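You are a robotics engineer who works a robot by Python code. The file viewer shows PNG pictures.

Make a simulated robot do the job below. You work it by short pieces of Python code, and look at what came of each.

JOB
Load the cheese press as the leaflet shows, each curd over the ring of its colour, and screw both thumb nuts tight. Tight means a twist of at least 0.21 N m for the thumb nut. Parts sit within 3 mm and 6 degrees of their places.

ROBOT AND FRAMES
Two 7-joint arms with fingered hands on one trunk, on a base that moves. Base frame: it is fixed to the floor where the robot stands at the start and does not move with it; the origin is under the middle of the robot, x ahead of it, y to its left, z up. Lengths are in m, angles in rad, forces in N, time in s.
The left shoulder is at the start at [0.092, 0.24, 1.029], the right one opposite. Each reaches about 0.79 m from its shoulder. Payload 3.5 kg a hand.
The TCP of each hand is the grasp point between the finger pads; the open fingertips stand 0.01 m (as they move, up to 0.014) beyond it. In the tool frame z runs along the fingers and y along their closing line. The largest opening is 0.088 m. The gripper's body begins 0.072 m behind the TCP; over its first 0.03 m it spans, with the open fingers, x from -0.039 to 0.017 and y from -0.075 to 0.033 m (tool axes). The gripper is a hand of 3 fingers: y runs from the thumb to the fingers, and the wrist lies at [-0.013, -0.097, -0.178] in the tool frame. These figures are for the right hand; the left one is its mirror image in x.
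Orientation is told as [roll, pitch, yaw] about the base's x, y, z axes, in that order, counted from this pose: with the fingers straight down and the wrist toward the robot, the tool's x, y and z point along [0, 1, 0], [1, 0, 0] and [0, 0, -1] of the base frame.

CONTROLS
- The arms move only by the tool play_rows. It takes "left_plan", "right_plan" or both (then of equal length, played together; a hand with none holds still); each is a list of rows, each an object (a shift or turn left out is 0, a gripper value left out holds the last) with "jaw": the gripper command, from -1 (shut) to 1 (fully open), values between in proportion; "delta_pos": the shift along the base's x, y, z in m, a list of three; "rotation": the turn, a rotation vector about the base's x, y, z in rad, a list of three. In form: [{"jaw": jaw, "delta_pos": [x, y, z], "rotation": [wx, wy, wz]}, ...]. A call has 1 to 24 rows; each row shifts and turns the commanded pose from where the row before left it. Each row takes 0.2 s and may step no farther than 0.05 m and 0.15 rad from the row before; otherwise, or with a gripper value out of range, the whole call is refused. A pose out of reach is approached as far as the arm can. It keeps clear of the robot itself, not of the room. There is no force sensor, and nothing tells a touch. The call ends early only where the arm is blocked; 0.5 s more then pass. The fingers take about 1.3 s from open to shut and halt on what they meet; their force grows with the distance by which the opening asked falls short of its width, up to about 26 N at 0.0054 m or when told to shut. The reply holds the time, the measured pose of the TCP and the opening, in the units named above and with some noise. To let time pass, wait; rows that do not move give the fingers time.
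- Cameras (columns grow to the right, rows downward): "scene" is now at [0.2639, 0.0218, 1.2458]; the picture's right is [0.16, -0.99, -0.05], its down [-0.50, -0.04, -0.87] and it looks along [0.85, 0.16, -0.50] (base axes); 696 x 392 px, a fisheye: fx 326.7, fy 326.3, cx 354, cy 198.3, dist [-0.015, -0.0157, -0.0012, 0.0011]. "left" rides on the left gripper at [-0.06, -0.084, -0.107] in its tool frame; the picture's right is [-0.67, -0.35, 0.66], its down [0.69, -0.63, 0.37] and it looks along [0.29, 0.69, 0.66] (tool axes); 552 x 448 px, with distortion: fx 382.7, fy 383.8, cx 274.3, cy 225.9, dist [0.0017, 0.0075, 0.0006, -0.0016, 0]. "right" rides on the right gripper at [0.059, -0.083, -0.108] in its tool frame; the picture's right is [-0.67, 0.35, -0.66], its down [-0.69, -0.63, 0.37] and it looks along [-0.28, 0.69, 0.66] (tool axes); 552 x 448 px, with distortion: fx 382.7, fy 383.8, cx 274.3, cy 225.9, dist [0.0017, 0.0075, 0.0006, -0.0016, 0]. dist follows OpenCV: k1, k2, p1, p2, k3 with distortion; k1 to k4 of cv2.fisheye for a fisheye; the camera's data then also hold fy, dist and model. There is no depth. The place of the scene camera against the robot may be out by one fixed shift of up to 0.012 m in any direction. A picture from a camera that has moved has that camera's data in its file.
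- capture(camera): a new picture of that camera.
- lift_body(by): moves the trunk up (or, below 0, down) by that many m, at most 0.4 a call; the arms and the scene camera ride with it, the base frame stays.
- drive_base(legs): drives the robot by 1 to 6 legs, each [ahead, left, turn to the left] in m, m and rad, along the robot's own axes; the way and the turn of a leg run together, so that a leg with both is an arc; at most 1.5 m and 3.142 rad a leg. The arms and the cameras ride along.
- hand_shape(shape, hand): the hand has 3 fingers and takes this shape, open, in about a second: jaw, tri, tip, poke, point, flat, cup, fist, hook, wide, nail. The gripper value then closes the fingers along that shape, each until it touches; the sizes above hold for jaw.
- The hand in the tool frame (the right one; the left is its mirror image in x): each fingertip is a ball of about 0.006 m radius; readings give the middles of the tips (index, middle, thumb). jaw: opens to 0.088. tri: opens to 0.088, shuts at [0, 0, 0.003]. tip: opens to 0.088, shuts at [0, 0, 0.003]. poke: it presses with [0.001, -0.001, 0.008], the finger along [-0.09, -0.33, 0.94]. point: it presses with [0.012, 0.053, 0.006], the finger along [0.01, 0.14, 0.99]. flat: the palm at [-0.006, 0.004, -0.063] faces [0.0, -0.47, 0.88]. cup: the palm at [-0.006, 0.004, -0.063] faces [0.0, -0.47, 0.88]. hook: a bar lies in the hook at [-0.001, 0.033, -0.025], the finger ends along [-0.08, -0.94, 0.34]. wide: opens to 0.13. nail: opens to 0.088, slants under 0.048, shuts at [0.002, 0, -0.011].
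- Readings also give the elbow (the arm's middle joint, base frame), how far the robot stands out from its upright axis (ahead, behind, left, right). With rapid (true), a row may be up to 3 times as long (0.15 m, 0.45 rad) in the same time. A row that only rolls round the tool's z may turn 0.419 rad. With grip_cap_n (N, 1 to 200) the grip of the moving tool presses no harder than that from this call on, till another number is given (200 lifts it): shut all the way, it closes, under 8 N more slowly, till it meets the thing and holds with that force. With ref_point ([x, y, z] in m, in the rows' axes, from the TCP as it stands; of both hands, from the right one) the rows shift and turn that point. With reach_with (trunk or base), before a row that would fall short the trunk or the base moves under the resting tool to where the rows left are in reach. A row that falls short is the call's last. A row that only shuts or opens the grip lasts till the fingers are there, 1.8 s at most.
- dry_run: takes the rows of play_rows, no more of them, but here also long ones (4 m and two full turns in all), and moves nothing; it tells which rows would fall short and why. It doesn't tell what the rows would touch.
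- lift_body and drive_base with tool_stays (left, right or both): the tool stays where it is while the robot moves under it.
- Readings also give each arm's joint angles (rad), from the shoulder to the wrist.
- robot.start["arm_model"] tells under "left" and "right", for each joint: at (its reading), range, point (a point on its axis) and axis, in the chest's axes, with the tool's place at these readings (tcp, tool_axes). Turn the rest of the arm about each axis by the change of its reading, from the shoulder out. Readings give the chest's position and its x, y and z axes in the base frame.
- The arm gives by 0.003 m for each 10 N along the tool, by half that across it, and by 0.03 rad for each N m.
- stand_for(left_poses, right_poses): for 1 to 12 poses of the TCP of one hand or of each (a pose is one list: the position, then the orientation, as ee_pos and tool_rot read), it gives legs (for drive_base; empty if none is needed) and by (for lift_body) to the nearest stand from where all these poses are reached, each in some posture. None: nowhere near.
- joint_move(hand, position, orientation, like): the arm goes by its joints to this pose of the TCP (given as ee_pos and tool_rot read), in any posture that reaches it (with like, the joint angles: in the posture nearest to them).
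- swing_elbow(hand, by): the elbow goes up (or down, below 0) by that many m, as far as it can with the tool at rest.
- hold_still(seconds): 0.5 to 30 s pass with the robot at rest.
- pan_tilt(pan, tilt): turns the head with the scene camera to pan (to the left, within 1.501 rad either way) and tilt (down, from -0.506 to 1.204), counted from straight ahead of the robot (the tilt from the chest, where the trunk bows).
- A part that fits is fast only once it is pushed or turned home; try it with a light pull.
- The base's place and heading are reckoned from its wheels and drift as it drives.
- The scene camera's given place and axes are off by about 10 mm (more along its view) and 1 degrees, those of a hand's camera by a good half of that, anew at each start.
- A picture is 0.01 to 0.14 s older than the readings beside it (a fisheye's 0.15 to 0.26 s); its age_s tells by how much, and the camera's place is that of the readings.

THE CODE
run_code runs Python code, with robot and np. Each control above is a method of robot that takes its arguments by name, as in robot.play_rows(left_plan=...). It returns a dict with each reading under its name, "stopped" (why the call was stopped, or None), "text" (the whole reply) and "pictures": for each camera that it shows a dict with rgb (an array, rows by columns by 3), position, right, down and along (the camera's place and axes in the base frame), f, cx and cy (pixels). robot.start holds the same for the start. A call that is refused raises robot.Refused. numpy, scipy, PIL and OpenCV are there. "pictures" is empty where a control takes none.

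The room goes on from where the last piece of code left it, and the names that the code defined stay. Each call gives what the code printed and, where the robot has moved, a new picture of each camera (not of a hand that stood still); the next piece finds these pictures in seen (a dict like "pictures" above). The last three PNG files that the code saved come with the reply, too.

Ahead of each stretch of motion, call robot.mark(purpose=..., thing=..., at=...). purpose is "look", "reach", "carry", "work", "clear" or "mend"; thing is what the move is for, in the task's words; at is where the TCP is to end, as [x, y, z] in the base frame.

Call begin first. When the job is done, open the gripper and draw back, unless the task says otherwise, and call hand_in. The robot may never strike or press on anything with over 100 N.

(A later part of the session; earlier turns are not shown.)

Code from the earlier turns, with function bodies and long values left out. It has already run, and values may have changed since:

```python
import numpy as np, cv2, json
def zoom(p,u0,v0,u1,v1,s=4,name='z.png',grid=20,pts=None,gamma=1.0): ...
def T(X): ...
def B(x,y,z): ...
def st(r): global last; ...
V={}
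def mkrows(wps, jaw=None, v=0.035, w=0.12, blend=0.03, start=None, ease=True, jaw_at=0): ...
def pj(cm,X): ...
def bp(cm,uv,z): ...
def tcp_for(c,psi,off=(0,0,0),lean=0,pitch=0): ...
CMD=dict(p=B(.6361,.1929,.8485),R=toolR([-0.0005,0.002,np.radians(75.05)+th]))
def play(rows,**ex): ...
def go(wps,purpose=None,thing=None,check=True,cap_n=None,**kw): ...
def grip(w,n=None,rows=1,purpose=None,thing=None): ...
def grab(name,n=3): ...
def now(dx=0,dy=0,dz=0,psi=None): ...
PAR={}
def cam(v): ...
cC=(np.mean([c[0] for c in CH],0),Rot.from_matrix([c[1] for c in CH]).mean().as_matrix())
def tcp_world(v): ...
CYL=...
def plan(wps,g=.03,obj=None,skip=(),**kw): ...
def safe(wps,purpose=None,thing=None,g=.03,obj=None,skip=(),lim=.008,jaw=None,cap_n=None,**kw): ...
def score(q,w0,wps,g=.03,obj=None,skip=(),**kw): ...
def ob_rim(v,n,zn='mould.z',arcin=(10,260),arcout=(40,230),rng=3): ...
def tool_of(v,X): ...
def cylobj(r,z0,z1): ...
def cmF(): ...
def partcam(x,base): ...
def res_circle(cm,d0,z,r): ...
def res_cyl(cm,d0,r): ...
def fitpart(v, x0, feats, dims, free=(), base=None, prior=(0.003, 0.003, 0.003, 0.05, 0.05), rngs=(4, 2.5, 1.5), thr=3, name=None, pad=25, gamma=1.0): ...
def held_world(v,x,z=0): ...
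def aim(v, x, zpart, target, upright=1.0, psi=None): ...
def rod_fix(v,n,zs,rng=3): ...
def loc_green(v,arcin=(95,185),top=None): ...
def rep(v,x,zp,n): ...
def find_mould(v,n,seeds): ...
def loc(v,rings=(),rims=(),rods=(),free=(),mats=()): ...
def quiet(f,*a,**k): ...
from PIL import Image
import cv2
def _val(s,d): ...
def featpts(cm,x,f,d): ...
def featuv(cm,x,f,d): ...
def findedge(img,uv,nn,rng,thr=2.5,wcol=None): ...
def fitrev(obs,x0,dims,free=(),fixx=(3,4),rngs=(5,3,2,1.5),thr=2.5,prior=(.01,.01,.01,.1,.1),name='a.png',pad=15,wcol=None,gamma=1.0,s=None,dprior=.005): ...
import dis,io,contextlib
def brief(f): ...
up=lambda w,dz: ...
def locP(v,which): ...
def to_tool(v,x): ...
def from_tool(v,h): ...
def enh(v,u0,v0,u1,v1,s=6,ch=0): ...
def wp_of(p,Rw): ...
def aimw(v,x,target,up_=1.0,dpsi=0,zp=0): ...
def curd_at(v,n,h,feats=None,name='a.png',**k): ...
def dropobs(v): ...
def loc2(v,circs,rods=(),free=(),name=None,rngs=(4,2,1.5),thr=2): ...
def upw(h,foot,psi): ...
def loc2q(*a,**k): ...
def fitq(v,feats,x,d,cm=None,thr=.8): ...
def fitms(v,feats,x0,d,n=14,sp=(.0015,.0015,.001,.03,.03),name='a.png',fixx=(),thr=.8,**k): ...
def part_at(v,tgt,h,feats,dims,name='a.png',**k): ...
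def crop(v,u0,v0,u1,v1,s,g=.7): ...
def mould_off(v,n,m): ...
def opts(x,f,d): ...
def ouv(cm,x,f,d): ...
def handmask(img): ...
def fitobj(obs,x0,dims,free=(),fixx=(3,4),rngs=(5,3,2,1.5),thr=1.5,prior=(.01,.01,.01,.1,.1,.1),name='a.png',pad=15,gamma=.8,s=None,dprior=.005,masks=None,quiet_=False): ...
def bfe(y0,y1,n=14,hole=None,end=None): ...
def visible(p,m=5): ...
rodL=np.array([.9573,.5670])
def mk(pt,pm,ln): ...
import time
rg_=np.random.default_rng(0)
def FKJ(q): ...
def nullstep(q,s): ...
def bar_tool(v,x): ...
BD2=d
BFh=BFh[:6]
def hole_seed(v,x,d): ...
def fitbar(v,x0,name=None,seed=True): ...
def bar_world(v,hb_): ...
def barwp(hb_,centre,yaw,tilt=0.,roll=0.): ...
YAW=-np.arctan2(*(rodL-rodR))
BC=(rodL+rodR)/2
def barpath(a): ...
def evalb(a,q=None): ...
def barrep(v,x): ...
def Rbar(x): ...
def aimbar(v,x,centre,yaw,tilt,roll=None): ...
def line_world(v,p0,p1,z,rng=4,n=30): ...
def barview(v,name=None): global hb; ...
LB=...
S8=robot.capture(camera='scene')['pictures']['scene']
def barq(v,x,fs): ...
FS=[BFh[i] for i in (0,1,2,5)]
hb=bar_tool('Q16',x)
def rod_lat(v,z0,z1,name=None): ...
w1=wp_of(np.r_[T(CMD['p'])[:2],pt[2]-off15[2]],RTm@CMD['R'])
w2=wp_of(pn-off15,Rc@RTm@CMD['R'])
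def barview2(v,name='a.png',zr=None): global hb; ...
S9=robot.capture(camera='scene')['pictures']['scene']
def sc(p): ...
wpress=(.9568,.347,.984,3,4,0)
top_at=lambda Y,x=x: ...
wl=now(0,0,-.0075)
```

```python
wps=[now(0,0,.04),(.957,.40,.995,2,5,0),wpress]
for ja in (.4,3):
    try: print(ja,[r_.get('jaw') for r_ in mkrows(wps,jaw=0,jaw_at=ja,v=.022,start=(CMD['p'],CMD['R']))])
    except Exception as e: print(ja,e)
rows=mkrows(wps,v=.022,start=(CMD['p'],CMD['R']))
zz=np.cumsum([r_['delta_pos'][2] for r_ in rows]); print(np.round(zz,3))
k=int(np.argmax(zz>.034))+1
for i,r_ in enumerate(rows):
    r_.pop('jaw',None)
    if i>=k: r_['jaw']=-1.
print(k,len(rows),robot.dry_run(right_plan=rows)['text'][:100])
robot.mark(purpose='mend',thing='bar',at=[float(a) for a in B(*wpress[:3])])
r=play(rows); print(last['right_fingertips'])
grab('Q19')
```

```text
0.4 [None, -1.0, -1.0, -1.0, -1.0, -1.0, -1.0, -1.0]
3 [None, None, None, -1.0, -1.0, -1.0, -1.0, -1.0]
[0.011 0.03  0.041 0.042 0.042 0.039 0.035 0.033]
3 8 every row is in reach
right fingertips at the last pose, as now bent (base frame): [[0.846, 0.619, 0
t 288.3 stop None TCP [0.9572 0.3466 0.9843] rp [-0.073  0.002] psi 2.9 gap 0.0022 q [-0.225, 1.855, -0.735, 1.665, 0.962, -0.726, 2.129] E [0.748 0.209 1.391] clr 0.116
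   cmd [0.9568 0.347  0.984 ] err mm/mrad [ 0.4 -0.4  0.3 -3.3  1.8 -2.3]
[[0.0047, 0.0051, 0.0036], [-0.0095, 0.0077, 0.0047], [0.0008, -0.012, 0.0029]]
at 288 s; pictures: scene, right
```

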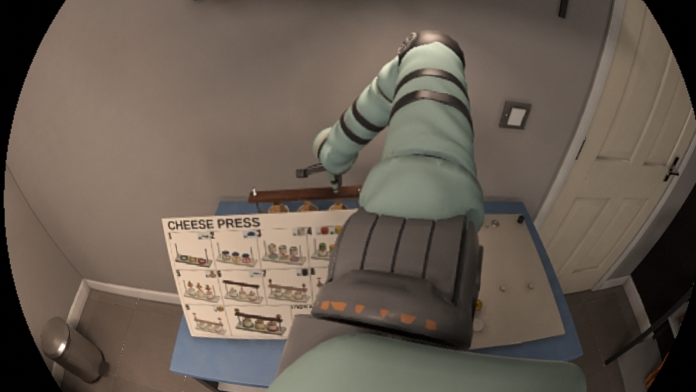

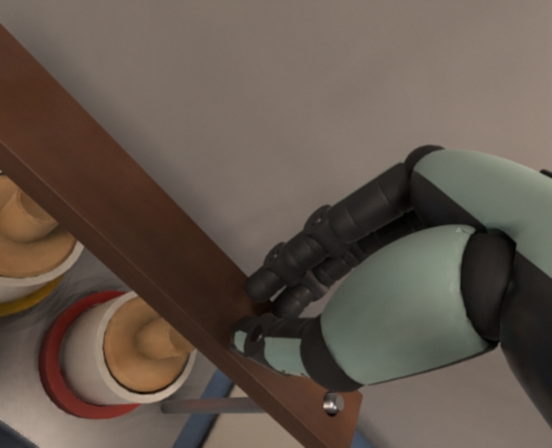

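```python
r=go([now(0,0,-.017)],'mend','bar',v=.003,blend=0,ease=False); print(last['right_fingertips'])
grab('Q20')
```

```text
t 290.0 stop None TCP [0.9588 0.3471 0.9662] rp [-0.073  0.002] psi 2.9 gap 0.0001 q [-0.209, 1.787, -0.731, 1.627, 0.937, -0.752, 2.117] E [0.749 0.2   1.373] clr 0.107
   cmd [0.9568 0.347  0.967 ] err mm/mrad [ 2.   0.1 -0.8 -3.3  1.8 -2.3]
[[0.0056, -0.0025, 0.0017], [-0.0101, -0.0003, 0.0015], [-0.002, 0.0009, 0.0005]]
at 290 s; pictures: scene, right
```

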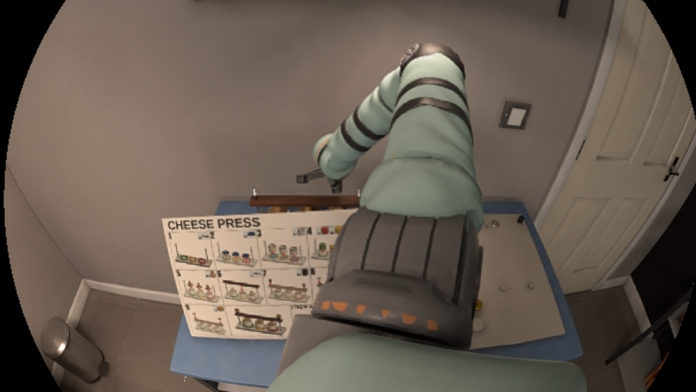

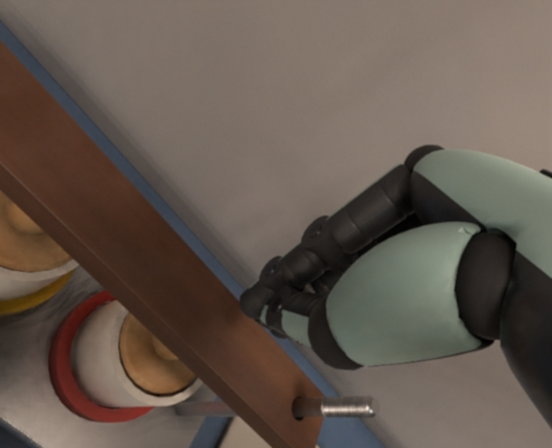

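```python
PAR['mR.x'],PAR['mR.y']=.9569,.3410
loc2q('Q20',circs=[('red','ro',[(95,250)]),('mR','mi',[(130,290)]),('mR','mo',[(130,290)]),('mY','mo',[(230,290)]),('mY','mi',[(230,290)])],rods=[('rodR',[(.94,.952),(.86,.9)])],name='b.png')
BFr=[('l',('w',-.06,'hb'),('w',.05,'hb'),16),('l',('-w',-.15,'hb'),('-w',.01,'hb'),16),('l',('-w',-.14,0),('-w',.0,0),16),('o',(0,'-S','hb'),'rh',[(60,230)],12),('l',('-w+.002','-L','hb'),('-.002','-L','hb'),5)]
x,_=fitobj([('Q20',BFr)],[*BC,.922,0,0,YAW],BD2,fixx=(),rngs=(6,4,3,2,1.5),name='a.png',s=2)
barrep('Q20',x)
S9=robot.capture(camera='scene')['pictures']['scene']; zoom(S9,235,165,375,225,s=8,name='c.png',grid=10)
```

```text
Q20 [('redro', 31, 38, 0.12), ('mRmi', 38, 40, -0.17), ('mRmo', 30, 40, -0.26), ('mYmo', 7, 15, -0.14), ('mYmi', 7, 15, 0.19)]
fit [ 0.9562  0.4261  0.9218  0.0021 -0.0097 -0.0009] {} sd mm [0.15 0.32 0.22 3.01 2.77 1.66]
    [(15, 16, -0.01, 0.06), (15, 16, -0.04, 0.05), (16, 16, 0.01, 0.04), (15, 15, -0.03, 0.08), (2, 5, -0.03, 0.03)]
Q20 L hole-rod mm [-0.94 -0.86] bottom above rod top mm -54.1 | Q20 R hole-rod mm [-0.09 -0.96] bottom above rod top mm -54.7 | tilt 0.0021 roll -0.0097 yaw-YAW 0.0030
at 290 s; pictures: b.png, a.png, c.png
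```

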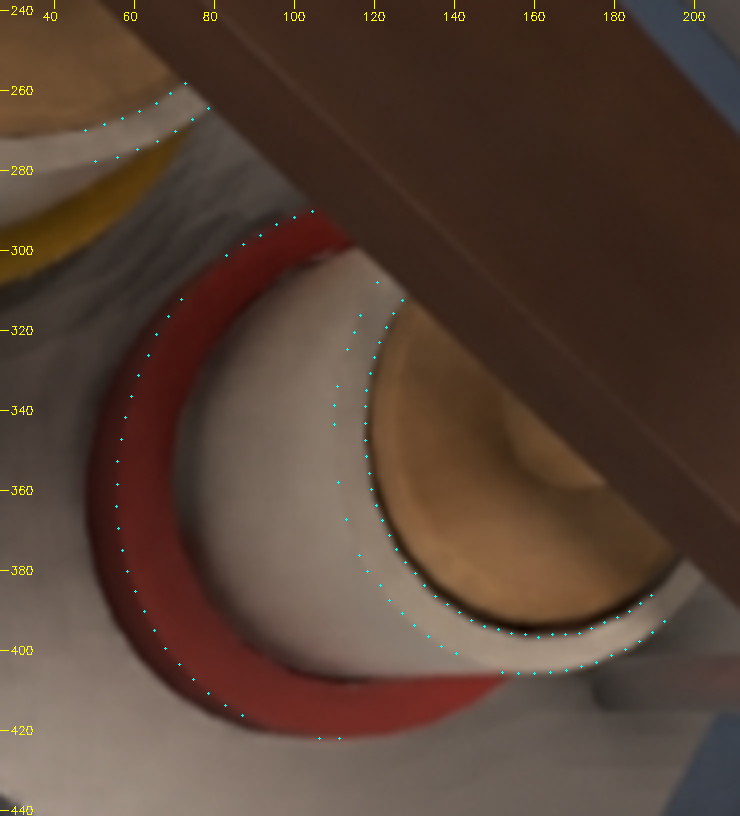

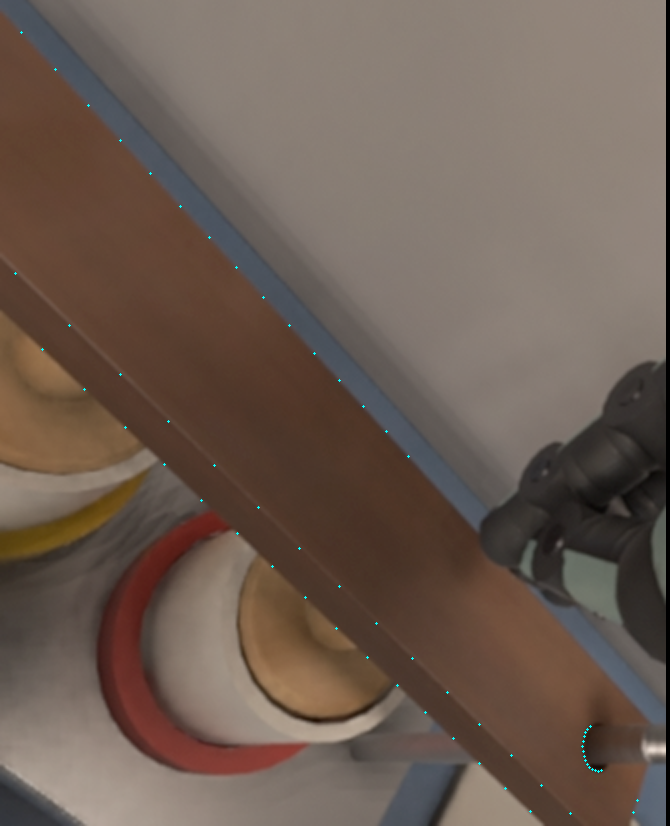

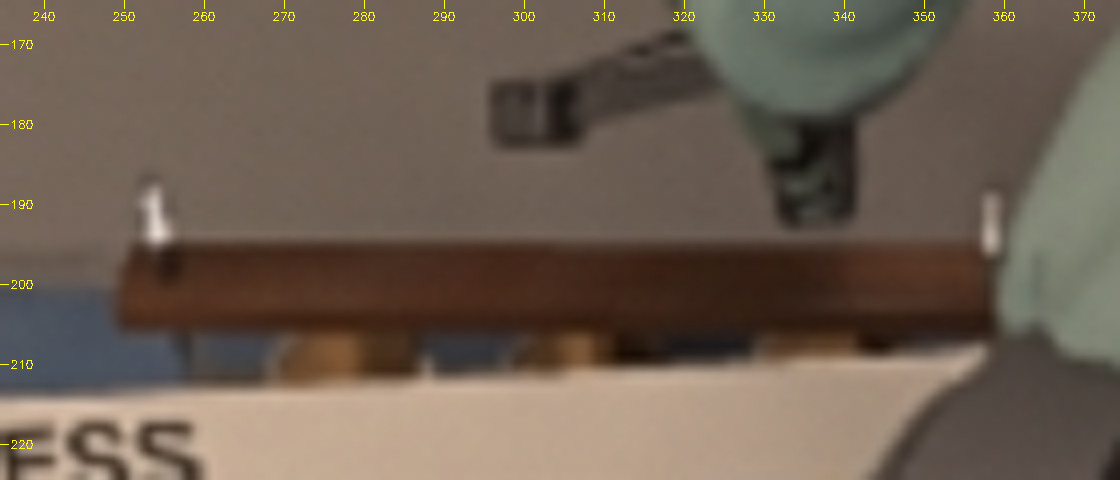

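```python
Image.fromarray(np.hstack([crop('G1',235,210,305,270,8),crop('G1',395,385,465,445,8),crop('L2',360,100,430,160,8)])).save('a.png')
Image.fromarray(np.hstack([crop('K6',0,285,120,405,6),crop('I1',150,130,230,210,9)])).save('b.png')
for k in ['G1','G2','I1','I2','L1','L2','P1','P2']:
    print(k,[np.round(np.ravel(pj(cam(k),np.array(p)))).astype(int).tolist() for p in [(.935,-.047,.851),(.966,-.23,.851),(.955,-.146,.831)]])
p,Rm,pts,J=FKJ(np.array(last['right_joint angles'])); print(np.round(pts,3), np.linalg.norm(pts[3]-pts[1]),np.linalg.norm(pts[5]-pts[3]))
q=np.array(last['right_joint angles'])
for q4 in (.04,.2,.35,.5,.7,1.): 
    q[3]=q4; pts=FKJ(q)[2]; print(q4,round(np.linalg.norm(pts[5]-pts[1]),4))
print(cC)
```

```text
G1 [[275, 242], [436, 407], [349, 341]]
G2 [[312, 218], [482, 406], [388, 332]]
I1 [[7, 59], [303, 226], [191, 181]]
I2 [[44, -8], [347, 208], [233, 155]]
L1 [[373, 149], [469, 318], [408, 247]]
L2 [[404, 123], [506, 305], [440, 229]]
P1 [[324, 11], [412, 144], [361, 98]]
P2 [[356, -8], [442, 136], [390, 86]]
[[ 0.036 -0.174  0.   ]
 [ 0.032 -0.242  0.001]
 [ 0.031 -0.33   0.02 ]
 [ 0.044 -0.541  0.043]
 [ 0.099 -0.581 -0.025]
 [ 0.214 -0.606 -0.18 ]
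 [ 0.222 -0.638 -0.224]] 0.3024984486118785 0.2873042531437317
0.04 0.588
0.2 0.5898
0.35 0.5881
0.5 0.583
0.7 0.5712
1.0 0.5429
(array([0.2187, 0.3053, 1.3299]), array([[ 0.2799, -0.96  ,  0.0025],
       [ 0.96  ,  0.2799,  0.0076],
       [-0.008 ,  0.0003,  1.    ]]))
at 290 s; pictures: a.png, b.png
```

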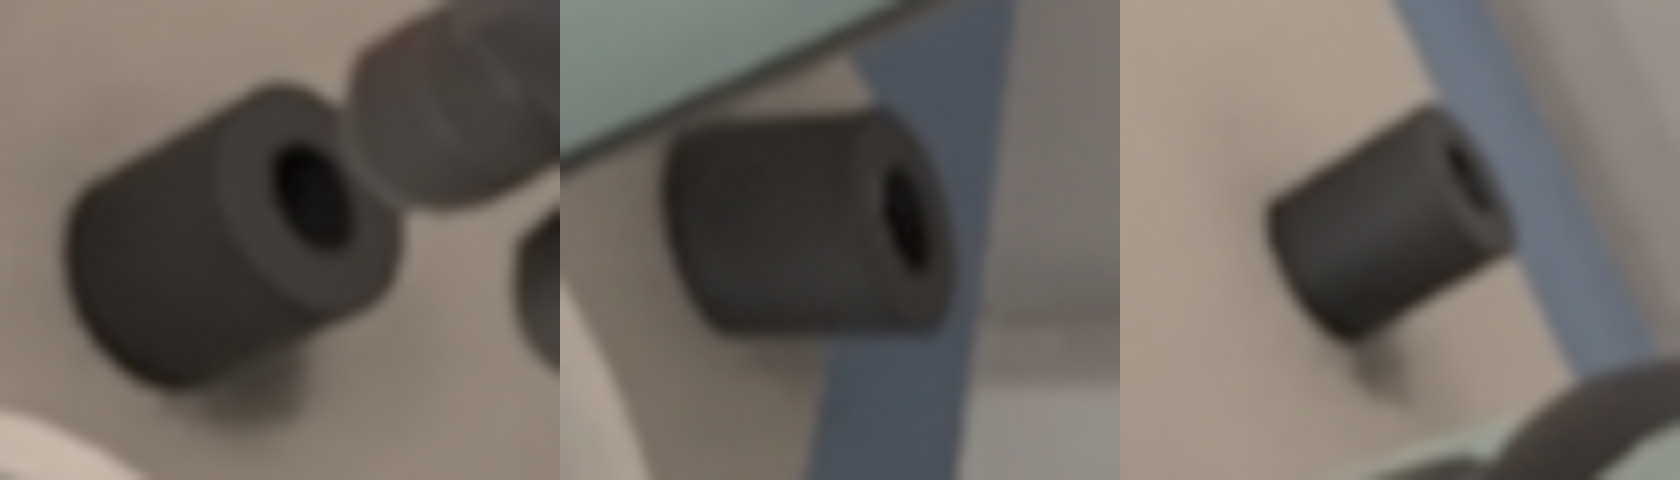

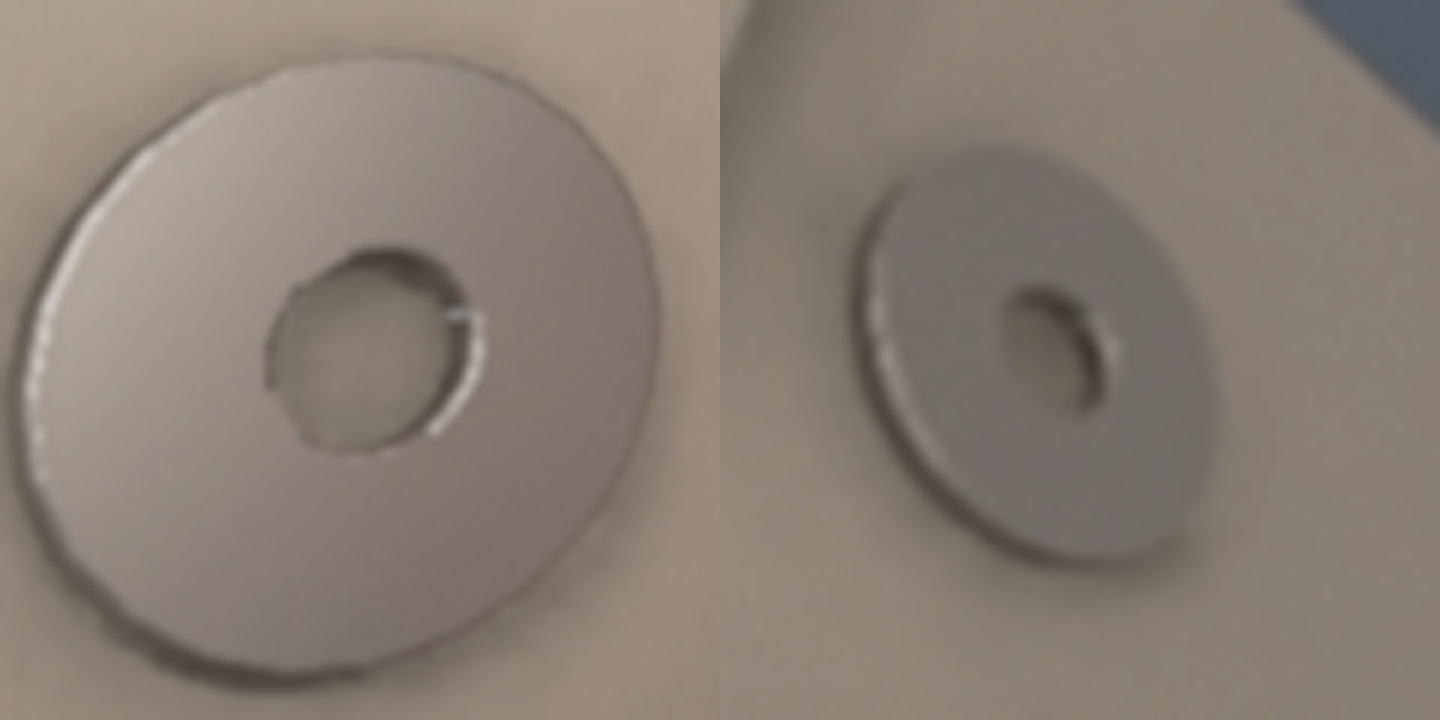

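```python
SD={'R':.009,'h':.02,'rh':.0045}
SFa=[('c','h','R',[(-80,80)],0,10),('s','.002','h-.002','R',(1,-1),8),('c',0,'R',[(105,255)],0,10),('c','h','rh',[(0,360)],0,20)]
for v,n,p in [('G1','s1',(274,234.5)),('L2','s1',(403,122)),('G1','s2',(438,412))]:
    c=bp(cam(v),p,.85)
    fs=SFa if (v,n)!=('G1','s1') else [('c','h','R',[(-80,-30),(50,80)],0,10)]+SFa[1:]
    x,d=fitrev([(v,fs)],[c[0],c[1],.8293],SD,free=('R','h','rh'),fixx=(2,3,4),rngs=(5,3,2,1.5),name='a.png',s=10,gamma=.6,thr=1.5)
WD={'R':.0135,'t':.002,'rh':.0045}
WF=[('c','t','R',[(-80,80)],0,8),('c',0,'R',[(115,245)],0,8),('c','t','rh',[(0,360)],0,15)]
for v,p in [('K6',(62,343)),('K1',(47,359)),('Q2',(315,169)),('I1',(187,169))]:
    c=bp(cam(v),p,.8313)
    x,d=fitrev([(v,WF)],[c[0],c[1],.8293],WD,free=('R','t','rh'),fixx=(2,3,4),rngs=(4,3,2,1.5),name='b.png' if v=='K6' else 'c.png',s=6,gamma=.8,thr=1.5)
```

```text
fit [ 0.9405 -0.0441  0.8293  0.      0.    ] {'R': 0.0097, 'h': 0.0199, 'rh': 0.0044} sd mm [0.12 0.05 0.05 0.14 0.06]
    [(8, 8, -0.01, 0.02), (16, 16, -0.03, 0.08), (15, 15, 0.01, 0.05), (18, 18, -0.02, 0.1)]
fit [ 0.9391 -0.0451  0.8293  0.      0.    ] {'R': 0.0096, 'h': 0.0193, 'rh': 0.0096} sd mm [0.25 0.08 0.07 0.12 0.19]
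    [(16, 16, -0.05, 0.23), (16, 16, -0.06, 0.08), (15, 15, -0.01, 0.15), (15, 18, -0.09, 0.22)]
fit [ 0.9666 -0.2359  0.8293  0.      0.    ] {'R': 0.0096, 'h': 0.02, 'rh': 0.0042} sd mm [0.13 0.15 0.07 0.16 0.12]
    [(16, 16, -0.24, 0.24), (16, 16, 0.17, 0.2), (15, 15, -0.03, 0.11), (15, 18, -0.01, 0.34)]
fit [0.8569 0.0256 0.8293 0.     0.    ] {'R': 0.0145, 't': -0.0009, 'rh': 0.0047} sd mm [0.11 0.04 0.08 0.34 0.04]
    [(16, 20, 0.06, 0.15), (15, 16, -0.48, 0.48), (22, 24, 0.0, 0.39)]
fit [0.8581 0.025  0.8293 0.     0.    ] {'R': 0.0151, 't': -0.0041, 'rh': 0.0049} sd mm [0.25 0.03 0.1  0.68 0.04]
    [(20, 20, -0.03, 0.15), (4, 16, -0.06, 0.49), (24, 24, -0.02, 0.27)]
fit [0.855  0.0263 0.8293 0.     0.    ] {'R': 0.0141, 't': 0.0024, 'rh': 0.0042} sd mm [0.16 0.09 0.12 0.16 0.07]
    [(17, 20, 0.04, 0.06), (15, 16, -0.05, 0.1), (19, 24, 0.01, 0.19)]
fit [ 0.9619 -0.1416  0.8293  0.      0.    ] {'R': 0.0141, 't': 0.0004, 'rh': 0.0043} sd mm [0.12 0.09 0.09 0.2  0.06]
    [(19, 20, 0.06, 0.12), (15, 16, 0.01, 0.23), (24, 24, 0.01, 0.17)]
at 290 s; pictures: a.png, b.png, c.png
```

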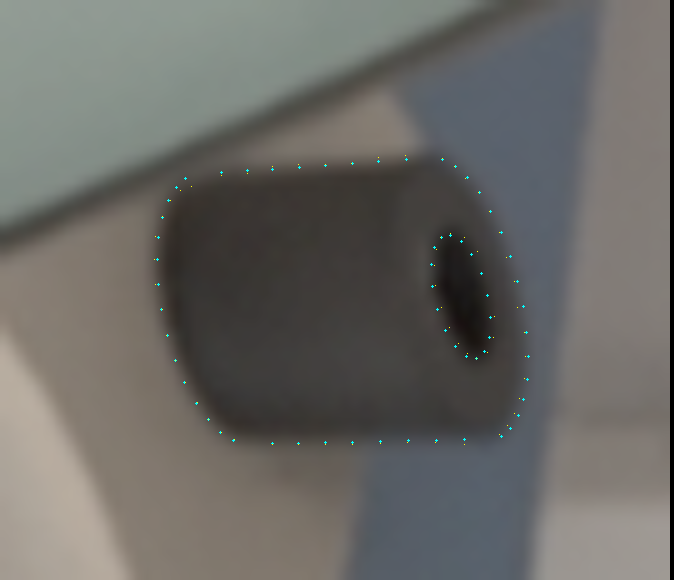

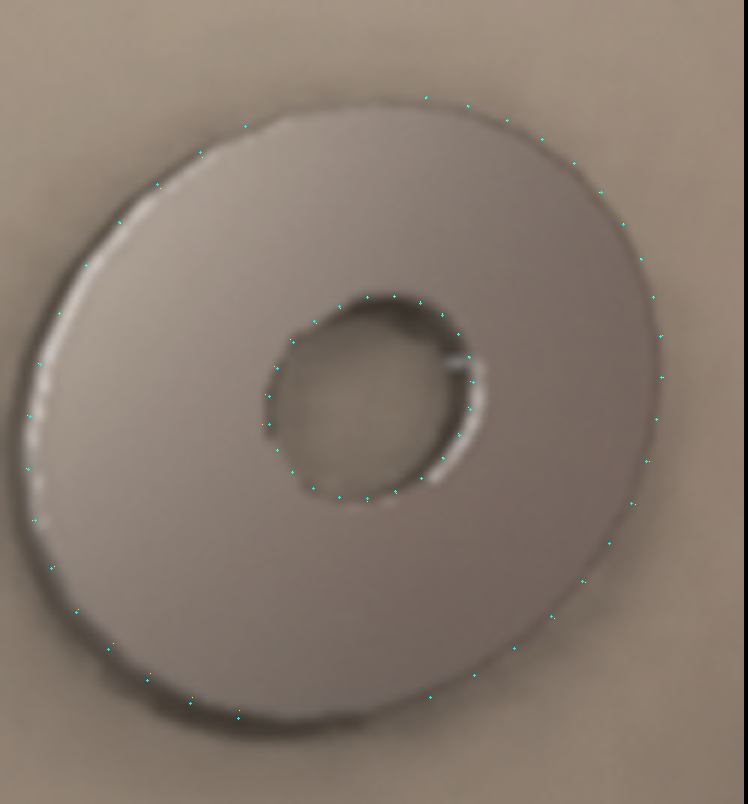

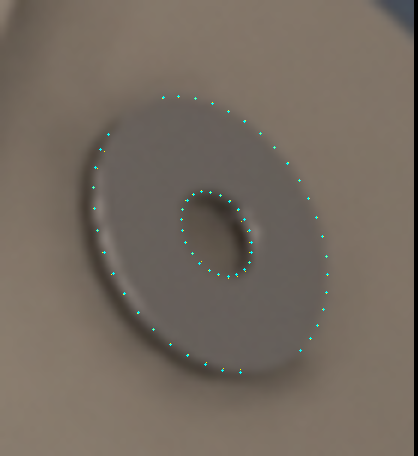

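```python
SD={'R':.0097,'h':.02,'rh':.0044}; WD={'R':.0141,'t':.002,'rh':.0045}
S1p=np.array([.940,-.0445]); S2p=np.array([.9666,-.236]); W1p=np.array([.855,.0258]); W2p=np.array([.960,-.141])
CYL['s1']=(*S1p,.85,.01); CYL['s2']=(*S2p,.85,.01)
for k in ('fG','fY','fR'): CYL.pop(k,None)
for i,y_ in enumerate(np.arange(.28,.58,.016)): CYL['b%d'%i]=(.9567,y_,.9355,.019)
BARK=tuple(k for k in CYL if k[0]=='b')
def tidy(cl):
    o={k:v[0] for k,v in cl.items() if k not in BARK}; b=[v[0] for k,v in cl.items() if k in BARK]
    if b: o['bar']=min(b)
    return o
def optpath(make,lo,hi,g=.04,obj=None,skip=(),secs=20,v=.04,q=None,w0=None,lim=.018,pert=(-.2,.2),top=12,mgl=.3,**kw):
    q=np.array(last['right_joint angles']) if q is None else q; w0=now() if w0 is None else w0
    def ev(a,qq):
        dq,mg,cl,o=score(qq,w0,make(a),g=g,obj=obj,skip=skip,v=v,**kw)
        c=dq+max(0,mgl-mg)*3+sum(max(0,(lim if n not in('leaf','wall') else .025)-x_)*40 for n,x_ in tidy(cl).items() if n!='table')+max(0,.075-o[:,10].min())*20+.01*len(o)+100*max(0,o[:,11].max()-.001)
        return c,dq,mg,cl,o
    t0=time.time(); res=[]; lo=np.array(lo,float); hi=np.array(hi,float)
    while time.time()-t0<secs:
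        if len(res)>40 and rg_.random()<.5:
            res.sort(key=lambda r:r[0]); a=np.clip(res[rg_.integers(6)][1]+(hi-lo)*rg_.normal(size=len(lo))*.12,lo,hi)
        else: a=lo+(hi-lo)*rg_.random(len(lo))
        res.append((ev(a,q)[0],a))
    res.sort(key=lambda r:r[0]); QS=[nullstep(q,s) for s in pert]
    rob=sorted([(np.mean([ev(a,qq)[0] for qq in QS]+[c]),c,a) for c,a in res[:top]],key=lambda r:r[0])
    m,c,a=rob[0]; c,dq,mg,cl,o=ev(a,q)
    print(len(res),'cost %.2f robust %.2f'%(c,m),'a',np.round(a,3).tolist(),'\n  rows',len(o),'dq %.2f mg %.2f clr %.3f'%(dq,mg,o[:,10].min()),'end',np.round(o[-1,:10],2),tidy(cl))
    return a
def mk1(a):
    x1,z1,p1,l1,t1,x2,z2,p2,t2,ps=a
    wg=tcp_for((*S1p,.8413),ps,(-.0015,-.002,.0035),0,0)
    return [now(0,0,.03),(x1,.30,z1,p1,l1,t1),(x2,.16,z2,p2,l1/2,t2),up(wg,.075),up(wg,.03)]
a1=optpath(mk1,[.93,1.01,-10,-4,-8,.88,.97,-25,-8,-40],[.985,1.06,30,8,14,.97,1.05,25,14,-18],g=.04,skip=('s1',),secs=30)
_=plan(mk1(a1)+[up(mk1(a1)[-1],-.03)],g=.04,skip=BARK+('s1',),v=.04)
```

```text
249 cost 0.39 robust 0.45 a [0.943, 1.049, 25.779, 4.403, 10.101, 0.909, 1.023, 12.688, 14.0, -18.0] 
  rows 16 dq 0.23 mg 0.34 clr 0.118 end [-0.33  1.39 -1.72  0.85  1.81  0.49  1.32  0.72  0.13  1.26] {'wall': 0.036, 'table': 0.039}
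plan n 17 end q [-0.33  1.26 -1.71  0.66  1.71  0.45  1.46] E [0.7  0.12 1.22] maxdq 0.23 mg 0.34 err 0.000 {'wall': (0.036, 0, 4), 'table': (0.009, 16, 1)}
at 290 s; pictures: none, as the robot has not moved
```

```python
wps=mk1(a1)
r=safe(wps,'reach','sleeve',g=.04,skip=BARK+('s1',),jaw=.04,v=.04,cap_n=200)
grab('T1')
x=fitms('T1',SFa,[*S1p,.8293],SD,fixx=(2,3,4),sp=(.003,.003,0,0,0),thr=1.5,gamma=.6)
print(tcp_world('T1')[0]-T(CMD['p']))
```

```text
plan n 16 end q [-0.33  1.39 -1.72  0.85  1.81  0.49  1.32] E [0.72 0.13 1.26] maxdq 0.23 mg 0.34 err 0.000 {'wall': (0.036, 0, 4), 'table': (0.039, 15, 1)}
t 293.7 stop None TCP [ 0.9407 -0.045   0.8765] rp [ 0.001 -0.002] psi -17.9 gap 0.0382 q [-0.288, 1.381, -1.824, 0.841, 1.84, 0.531, 1.326] E [0.719 0.137 1.256] clr 0.225
   cmd [ 0.9424 -0.0437  0.8748] err mm/mrad [-1.6 -1.4  1.7  0.3 -2.2  2.2]
fit [ 0.9404 -0.0434  0.8293  0.      0.    ] {} sd mm [0.03 0.04]
    [(16, 16, -0.06, 0.06), (16, 16, -0.01, 0.12), (15, 15, -0.39, 0.39), (18, 18, 0.49, 0.49)]
   q 0.80
[-0.0012 -0.0012  0.0005]
at 294 s; pictures: scene, right, a.png
```

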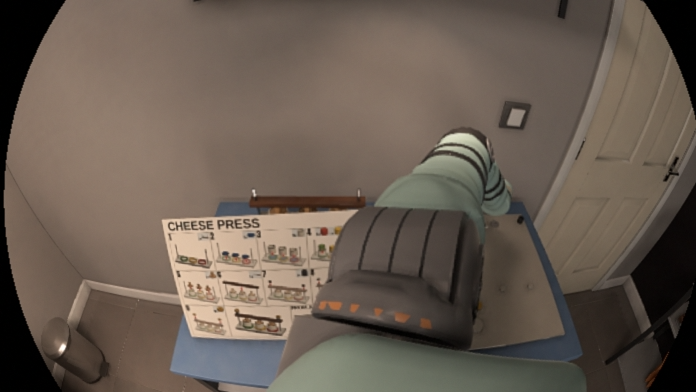

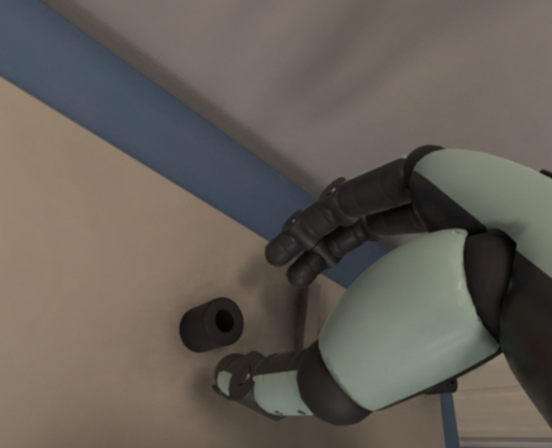

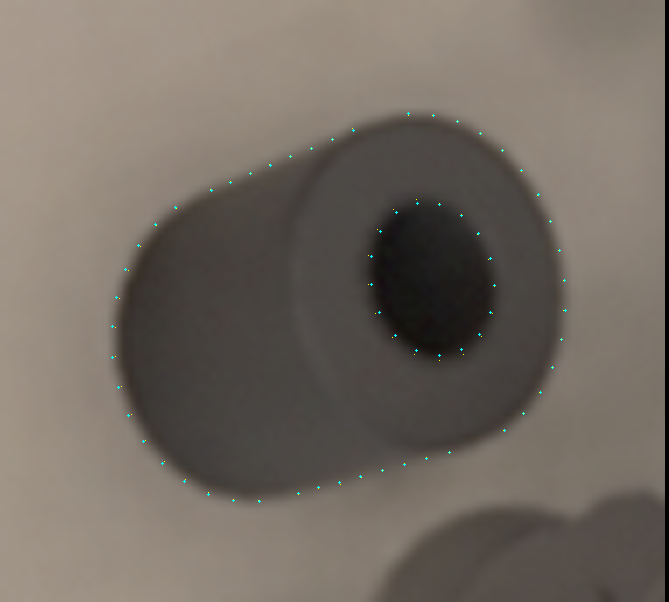

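```python
wg=tcp_for((x[0],x[1],.8413),-18,(-.0015,-.002,.0035),0,0); wg=(wg[0]+.001,wg[1]+.001,wg[2]-.0005)+wg[3:]
r=safe([up(wg,.018),wg],'reach','sleeve',g=.04,skip=BARK+('s1',),v=.015)
grab('T2')
xs,d=fitrev([('T2',SFa)],x,SD,free=('R','h','rh'),fixx=(2,3,4),rngs=(5,3,2,1.5),name='a.png',gamma=.6,thr=1.5)
print(tool_of('T2',xs[:3]+[0,0,.012]))
```

```text
plan n 4 end q [-0.3   1.25 -1.8   0.65  1.75  0.47  1.46] E [0.7  0.13 1.22] maxdq 0.07 mg 0.61 err 0.000 {'table': (0.007, 3, 1)}
t 295.6 stop None TCP [ 0.9452 -0.0424  0.8443] rp [ 0.001 -0.002] psi -17.9 gap 0.0382 q [-0.286, 1.236, -1.822, 0.621, 1.737, 0.468, 1.499] E [0.703 0.134 1.218] clr 0.210
   cmd [ 0.9438 -0.0416  0.8443] err mm/mrad [ 1.4 -0.8  0.   0.3 -2.2  2.2]
fit [ 0.9397 -0.0445  0.8293  0.      0.    ] {'R': 0.0097, 'h': 0.0199, 'rh': 0.0045} sd mm [0.04 0.08 0.04 0.11 0.05]
    [(16, 16, 0.14, 0.2), (13, 16, -0.06, 0.13), (15, 15, -0.03, 0.08), (17, 18, -0.02, 0.36)]
[-0.0032 -0.0033  0.0029]
at 296 s; pictures: scene, right, a.png
```

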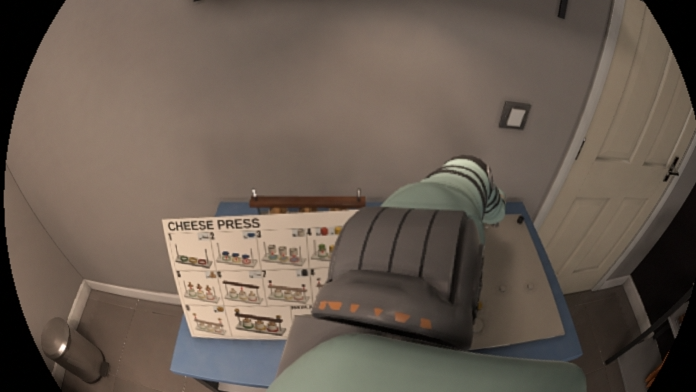

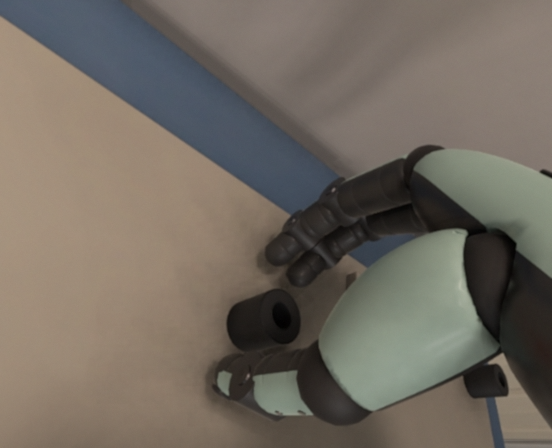

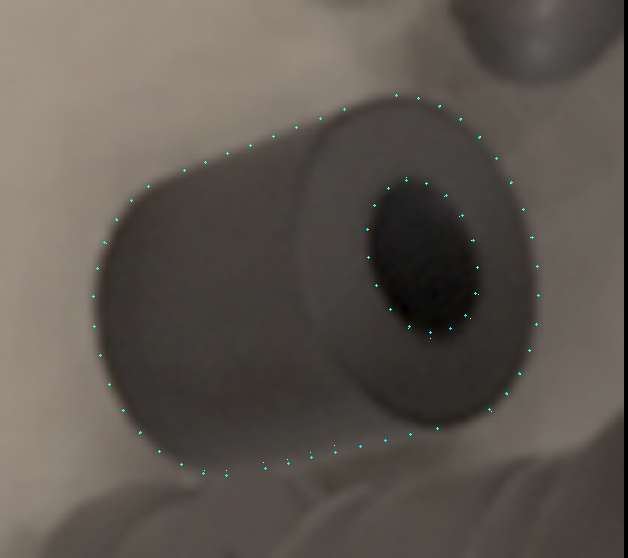

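```python
SD['rh']=.0046; CYL.pop('s1',None)
r=go([now(-.0017,-.0011,0)],'reach','sleeve',v=.003,blend=0,ease=False)
grip(0,8,purpose='reach',thing='sleeve')
r=go([now(0,0,.018)],'carry','sleeve',v=.007)
grab('T3'); print(last['right_fingertips'])
SFh=[('c','h','R',[(-60,70)],0,10),('s','.002','h-.002','R',(1,),8),('c',0,'R',[(105,170)],0,8),('c','h','rh',[(0,360)],0,20)]
x=fitms('T3',SFh,xs[:3]+[0,0,.018],SD,thr=1.,gamma=.6,sp=(.001,.001,.001,.05,.05))
hs=to_tool('T3',x); print(hs)
```

```text
t 296.1 stop None TCP [ 0.9416 -0.0432  0.8444] rp [ 0.001 -0.002] psi -17.8 gap 0.0382 q [-0.291, 1.243, -1.813, 0.641, 1.758, 0.473, 1.466] E [0.7   0.131 1.22 ] clr 0.214
   cmd [ 0.9421 -0.0427  0.8443] err mm/mrad [-0.5 -0.5  0.1  0.3 -2.2  4.2]
t 297.6 stop None TCP [ 0.9417 -0.0431  0.8446] rp [ 0.001 -0.002] psi -17.9 gap 0.0115 q [-0.29, 1.243, -1.813, 0.641, 1.758, 0.473, 1.466] E [0.701 0.134 1.22 ] clr 0.212
   cmd [ 0.9421 -0.0427  0.8443] err mm/mrad [-0.4 -0.4  0.3  0.3 -2.2  2.2]
[[0.0045, 0.011, 0.0047], [-0.0087, 0.0122, 0.0037], [0.0, -0.0152, 0.0023]]
t 298.7 stop None TCP [ 0.9426 -0.0418  0.8625] rp [ 0.001 -0.003] psi -17.9 gap 0.0105 q [-0.291, 1.328, -1.794, 0.764, 1.815, 0.494, 1.363] E [0.716 0.136 1.24 ] clr 0.218
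   cmd [ 0.9421 -0.0427  0.8623] err mm/mrad [ 0.5  0.9  0.2  0.  -3.2  2.2]
[[0.005, 0.0096, 0.003], [-0.0087, 0.0122, 0.0037], [0.0003, -0.0144, 0.0029]]
fit [ 0.9405 -0.0445  0.8456  0.0441 -0.004 ] {} sd mm [0.25 0.26 0.37 5.78 7.6 ]
    [(11, 13, 0.2, 0.29), (8, 8, -0.04, 0.53), (8, 8, 0.01, 0.06), (16, 18, -0.42, 0.45)]
   q 0.62
(array([-0.0021, -0.0009,  0.0167]), array([-0.0438,  0.0122, -0.999 ]))
at 299 s; pictures: scene, right, a.png
```

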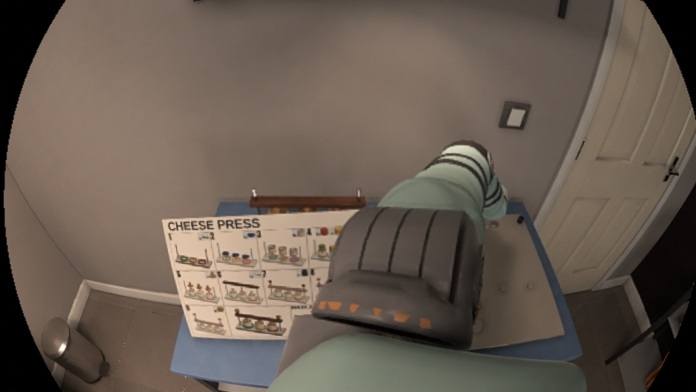

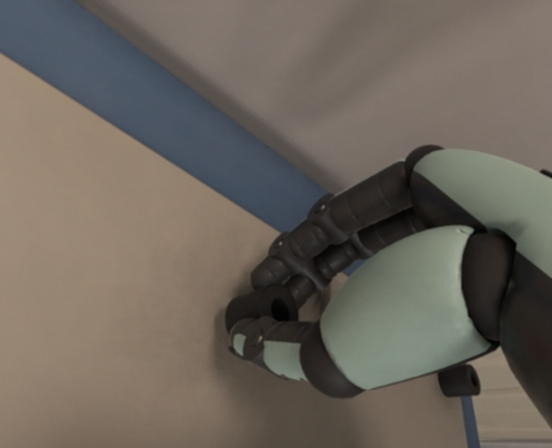

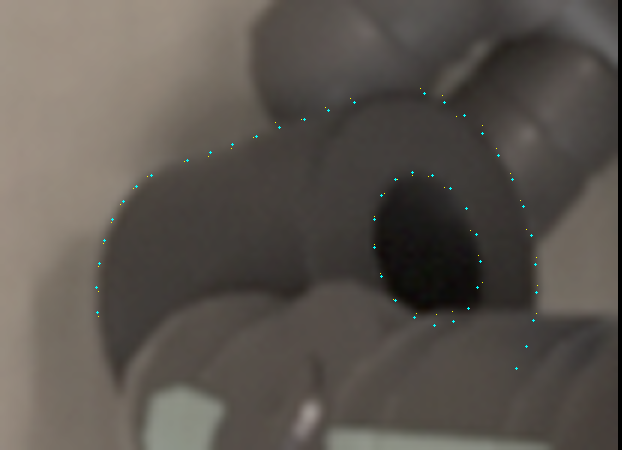

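```python
SFh=[('c','h','R',[(-22,12)],0,6),('s','.002','.0115','R',(1,),8),('c',0,'R',[(105,172)],0,8),('c','h','rh',[(-15,235)],0,15),('c','h','R',[(120,190)],0,10)]
h0=(np.array([-.0015,-.002,.0151]),hs[1])
x=fitms('T3',SFh,from_tool('T3',h0),SD,thr=.5,gamma=.5,sp=(.001,.001,0,.05,.05),fixx=(2,))
hs=to_tool('T3',x); print(hs)
sobj=[(-.0015,-.002,z_,.0097) for z_ in (0,.006)]
def mk2(a):
    z0,p0,x1,p1,l1,t1,x2,p2,t2,p3,t3,ps=a
    wt=upw(hs,(*rodL,.9812),ps)
    return [now(0,0,.04),(.93,.09,z0,p0,l1/2,t1/2),(x1,.24,1.018,p1,l1,t1),(x2,.36,1.018,p2,l1/2,t2),(.962,.48,1.018,p3,0,t3),up(wt,.018),wt]
a2=optpath(mk2,[.97,0,.94,10,-4,-8,.94,10,-8,20,-6,30],[1.02,45,.985,65,8,12,.985,65,10,55,6,48],g=.018,obj=sobj,skip=('rodL',),secs=35,v=.04)
```

```text
fit [ 0.9396 -0.0434  0.8471  0.0414 -0.0495] {} sd mm [0.12 0.1  5.97 9.16]
    [(5, 5, -0.34, 0.34), (7, 8, 0.02, 0.18), (8, 8, -0.17, 0.17), (10, 16, -0.18, 0.39), (4, 7, -0.07, 0.22)]
   q 0.59
(array([-0.0013, -0.002 ,  0.0151]), array([-0.0552, -0.0318, -0.998 ]))
213 cost 0.52 robust 0.52 a [1.017, 0.0, 0.96, 24.13, 4.006, -1.772, 0.961, 59.251, -2.392, 31.128, -1.328, 41.249] 
  rows 22 dq 0.30 mg 0.49 clr 0.156 end [ 0.62  1.49 -1.12  1.26  1.36 -0.66  0.97  0.77  0.29  1.31] {'wall': 0.043, 'table': 0.038, 'rodR': 0.026}
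at 299 s; pictures: a.png
```

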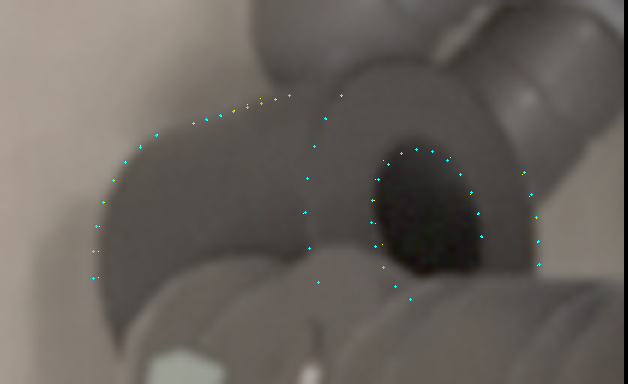

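```python
def mk2(a):
    z0,f0,x1,f1,l1,t1,x2,f2,t2,t3,ps=a
    wt=upw(hs,(*rodL,.9812),ps); P_=lambda f:-18+f*(ps+18)
    return [now(0,0,.04),(.93,.09,z0,P_(f0),l1/2,t1/2),(x1,.24,1.018,P_(f1),l1,t1),(x2,.36,1.018,P_(f2),l1/2,t2),(.96,.48,1.018,ps,1,t3),up(wt,.018),wt]
a2=optpath(mk2,[.97,.2,.93,.5,-4,-8,.93,.8,-8,-6,28],[1.02,.6,.985,1.0,8,14,.985,1.05,12,6,50],g=.018,obj=sobj,skip=('rodL',),secs=35,v=.04)
```

```text
281 cost 0.44 robust 0.44 a [1.016, 0.6, 0.945, 0.5, 8.0, 13.601, 0.949, 0.848, 6.541, -6.0, 29.028] 
  rows 19 dq 0.25 mg 0.48 clr 0.139 end [ 0.55  1.44 -0.96  1.27  1.24 -0.88  1.3   0.76  0.29  1.3 ] {'wall': 0.043, 'table': 0.038, 'rodR': 0.026}
at 299 s; pictures: none, as the robot has not moved
```

```python
wps=mk2(a2); print(wps[-1])
r=safe(wps,'carry','sleeve',g=.018,obj=sobj,skip=BARK+('rodL',),v=.04)
grab('T4'); print(last['right_fingertips'])
zoom(V['T4'],120,240,330,400,s=5,name='b.png',grid=10,gamma=.6)
```

```text
(0.958476831718036, 0.570046342199214, 0.9961348134309634, 29.02825203627988, 3.1670421852505153, 1.8250708496022485)
plan n 19 end q [ 0.55  1.44 -0.96  1.27  1.24 -0.88  1.3 ] E [0.76 0.29 1.3 ] maxdq 0.25 mg 0.48 err 0.000 {'wall': (0.043, 9, 7), 'table': (0.038, 0, 19), 'rodR': (0.026, 10, 19)}
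t 303.7 stop None TCP [0.9576 0.5697 0.9965] rp [-0.054  0.029] psi 28.9 gap 0.0114 q [0.463, 1.431, -0.831, 1.302, 1.213, -0.932, 1.302] E [0.762 0.287 1.294] clr 0.146
   cmd [0.9585 0.57   0.9961] err mm/mrad [-0.8 -0.4  0.4  2.5 -1.9 -1.7]
[[0.005, 0.0096, 0.003], [-0.0091, 0.0111, 0.0029], [0.0011, -0.013, 0.0022]]
at 304 s; pictures: scene, right, b.png
```

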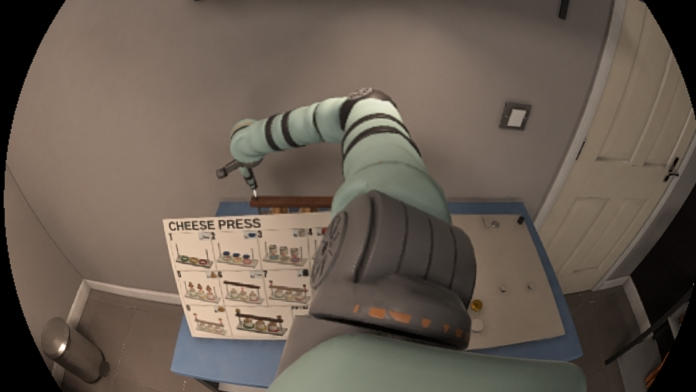

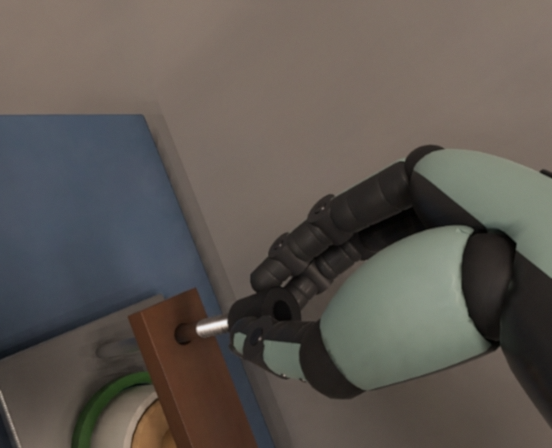

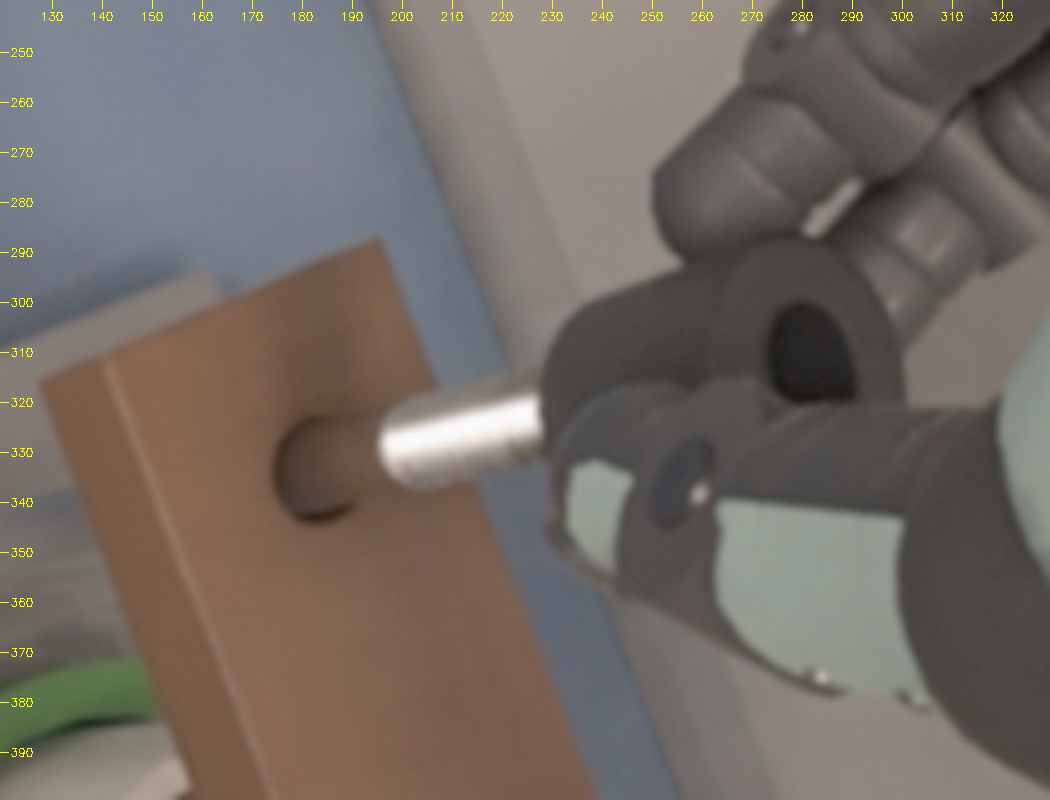

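```python
for v in ['M8','N6','M5']:
    x_,d=fitrev([(v,[('c',0,.0039,[(125,235)],0,10)])],[*rodL,.9535],{},fixx=(0,1,3,4),rngs=(5,3,2,1.5),name='a.png' if v=='M8' else None,pad=25,s=10)
x_,d=fitrev([('M8',[('s',.955,.971,'r',(1,-1),14)])],[*rodL,0],{'r':.004},free=('r',),fixx=(2,3,4),rngs=(3,2,1.5),name=None,prior=(.0001,.0001,1,1,1),thr=.5)
BFl=[('l',('w',.135,'hb'),('w',.156,'hb'),8),('l',('w',.08,'hb'),('w',.112,'hb'),10),('l',('-w',.095,'hb'),('-w',.156,'hb'),16),('l',('-w',.10,0),('-w',.156,0),16),('l',('-w+.002','L','hb'),('w-.002','L','hb'),10),('o',(0,'S','hb'),'rh',[(100,270)],12)]
xbar=np.array([.9562,.4261,.9218,0,0,-.0009])
xb_,_=fitobj([('T4',BFl)],xbar,BD2,fixx=(3,4),rngs=(5,3,2,1.5),name='b.png',s=5)
print('hole',opts(xb_,('l',(0,.14,'hb'),(0,1,0),2),BD2)[0][0], tcp_world('T4')[0])
```

```text
fit [0.9573 0.567  0.9524 0.     0.    ] {} sd mm [0.04]
    [(8, 11, -0.04, 0.07)]
fit [0.9573 0.567  0.9525 0.     0.    ] {} sd mm [0.05]
    [(8, 11, 0.04, 0.11)]
fit [0.9573 0.567  0.9527 0.     0.    ] {} sd mm [0.07]
    [(7, 11, -0.13, 0.23)]
fit [0.9573 0.5671 0.     0.     0.    ] {'r': 0.0038} sd mm [0.11 0.05 0.02]
    [(28, 28, -0.02, 0.06)]
fit [ 0.9568  0.4265  0.9221  0.      0.     -0.0019] {} sd mm [0.22 0.05 0.26 1.29]
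    [(7, 8, 0.1, 0.11), (10, 10, 0.04, 0.05), (15, 16, -0.19, 0.19), (16, 16, 0.27, 0.27), (10, 10, -0.03, 0.17), (15, 15, 0.12, 0.12)]
hole [0.9571 0.5665 0.9355] [0.9576 0.5696 0.996 ]
at 304 s; pictures: a.png, b.png
```

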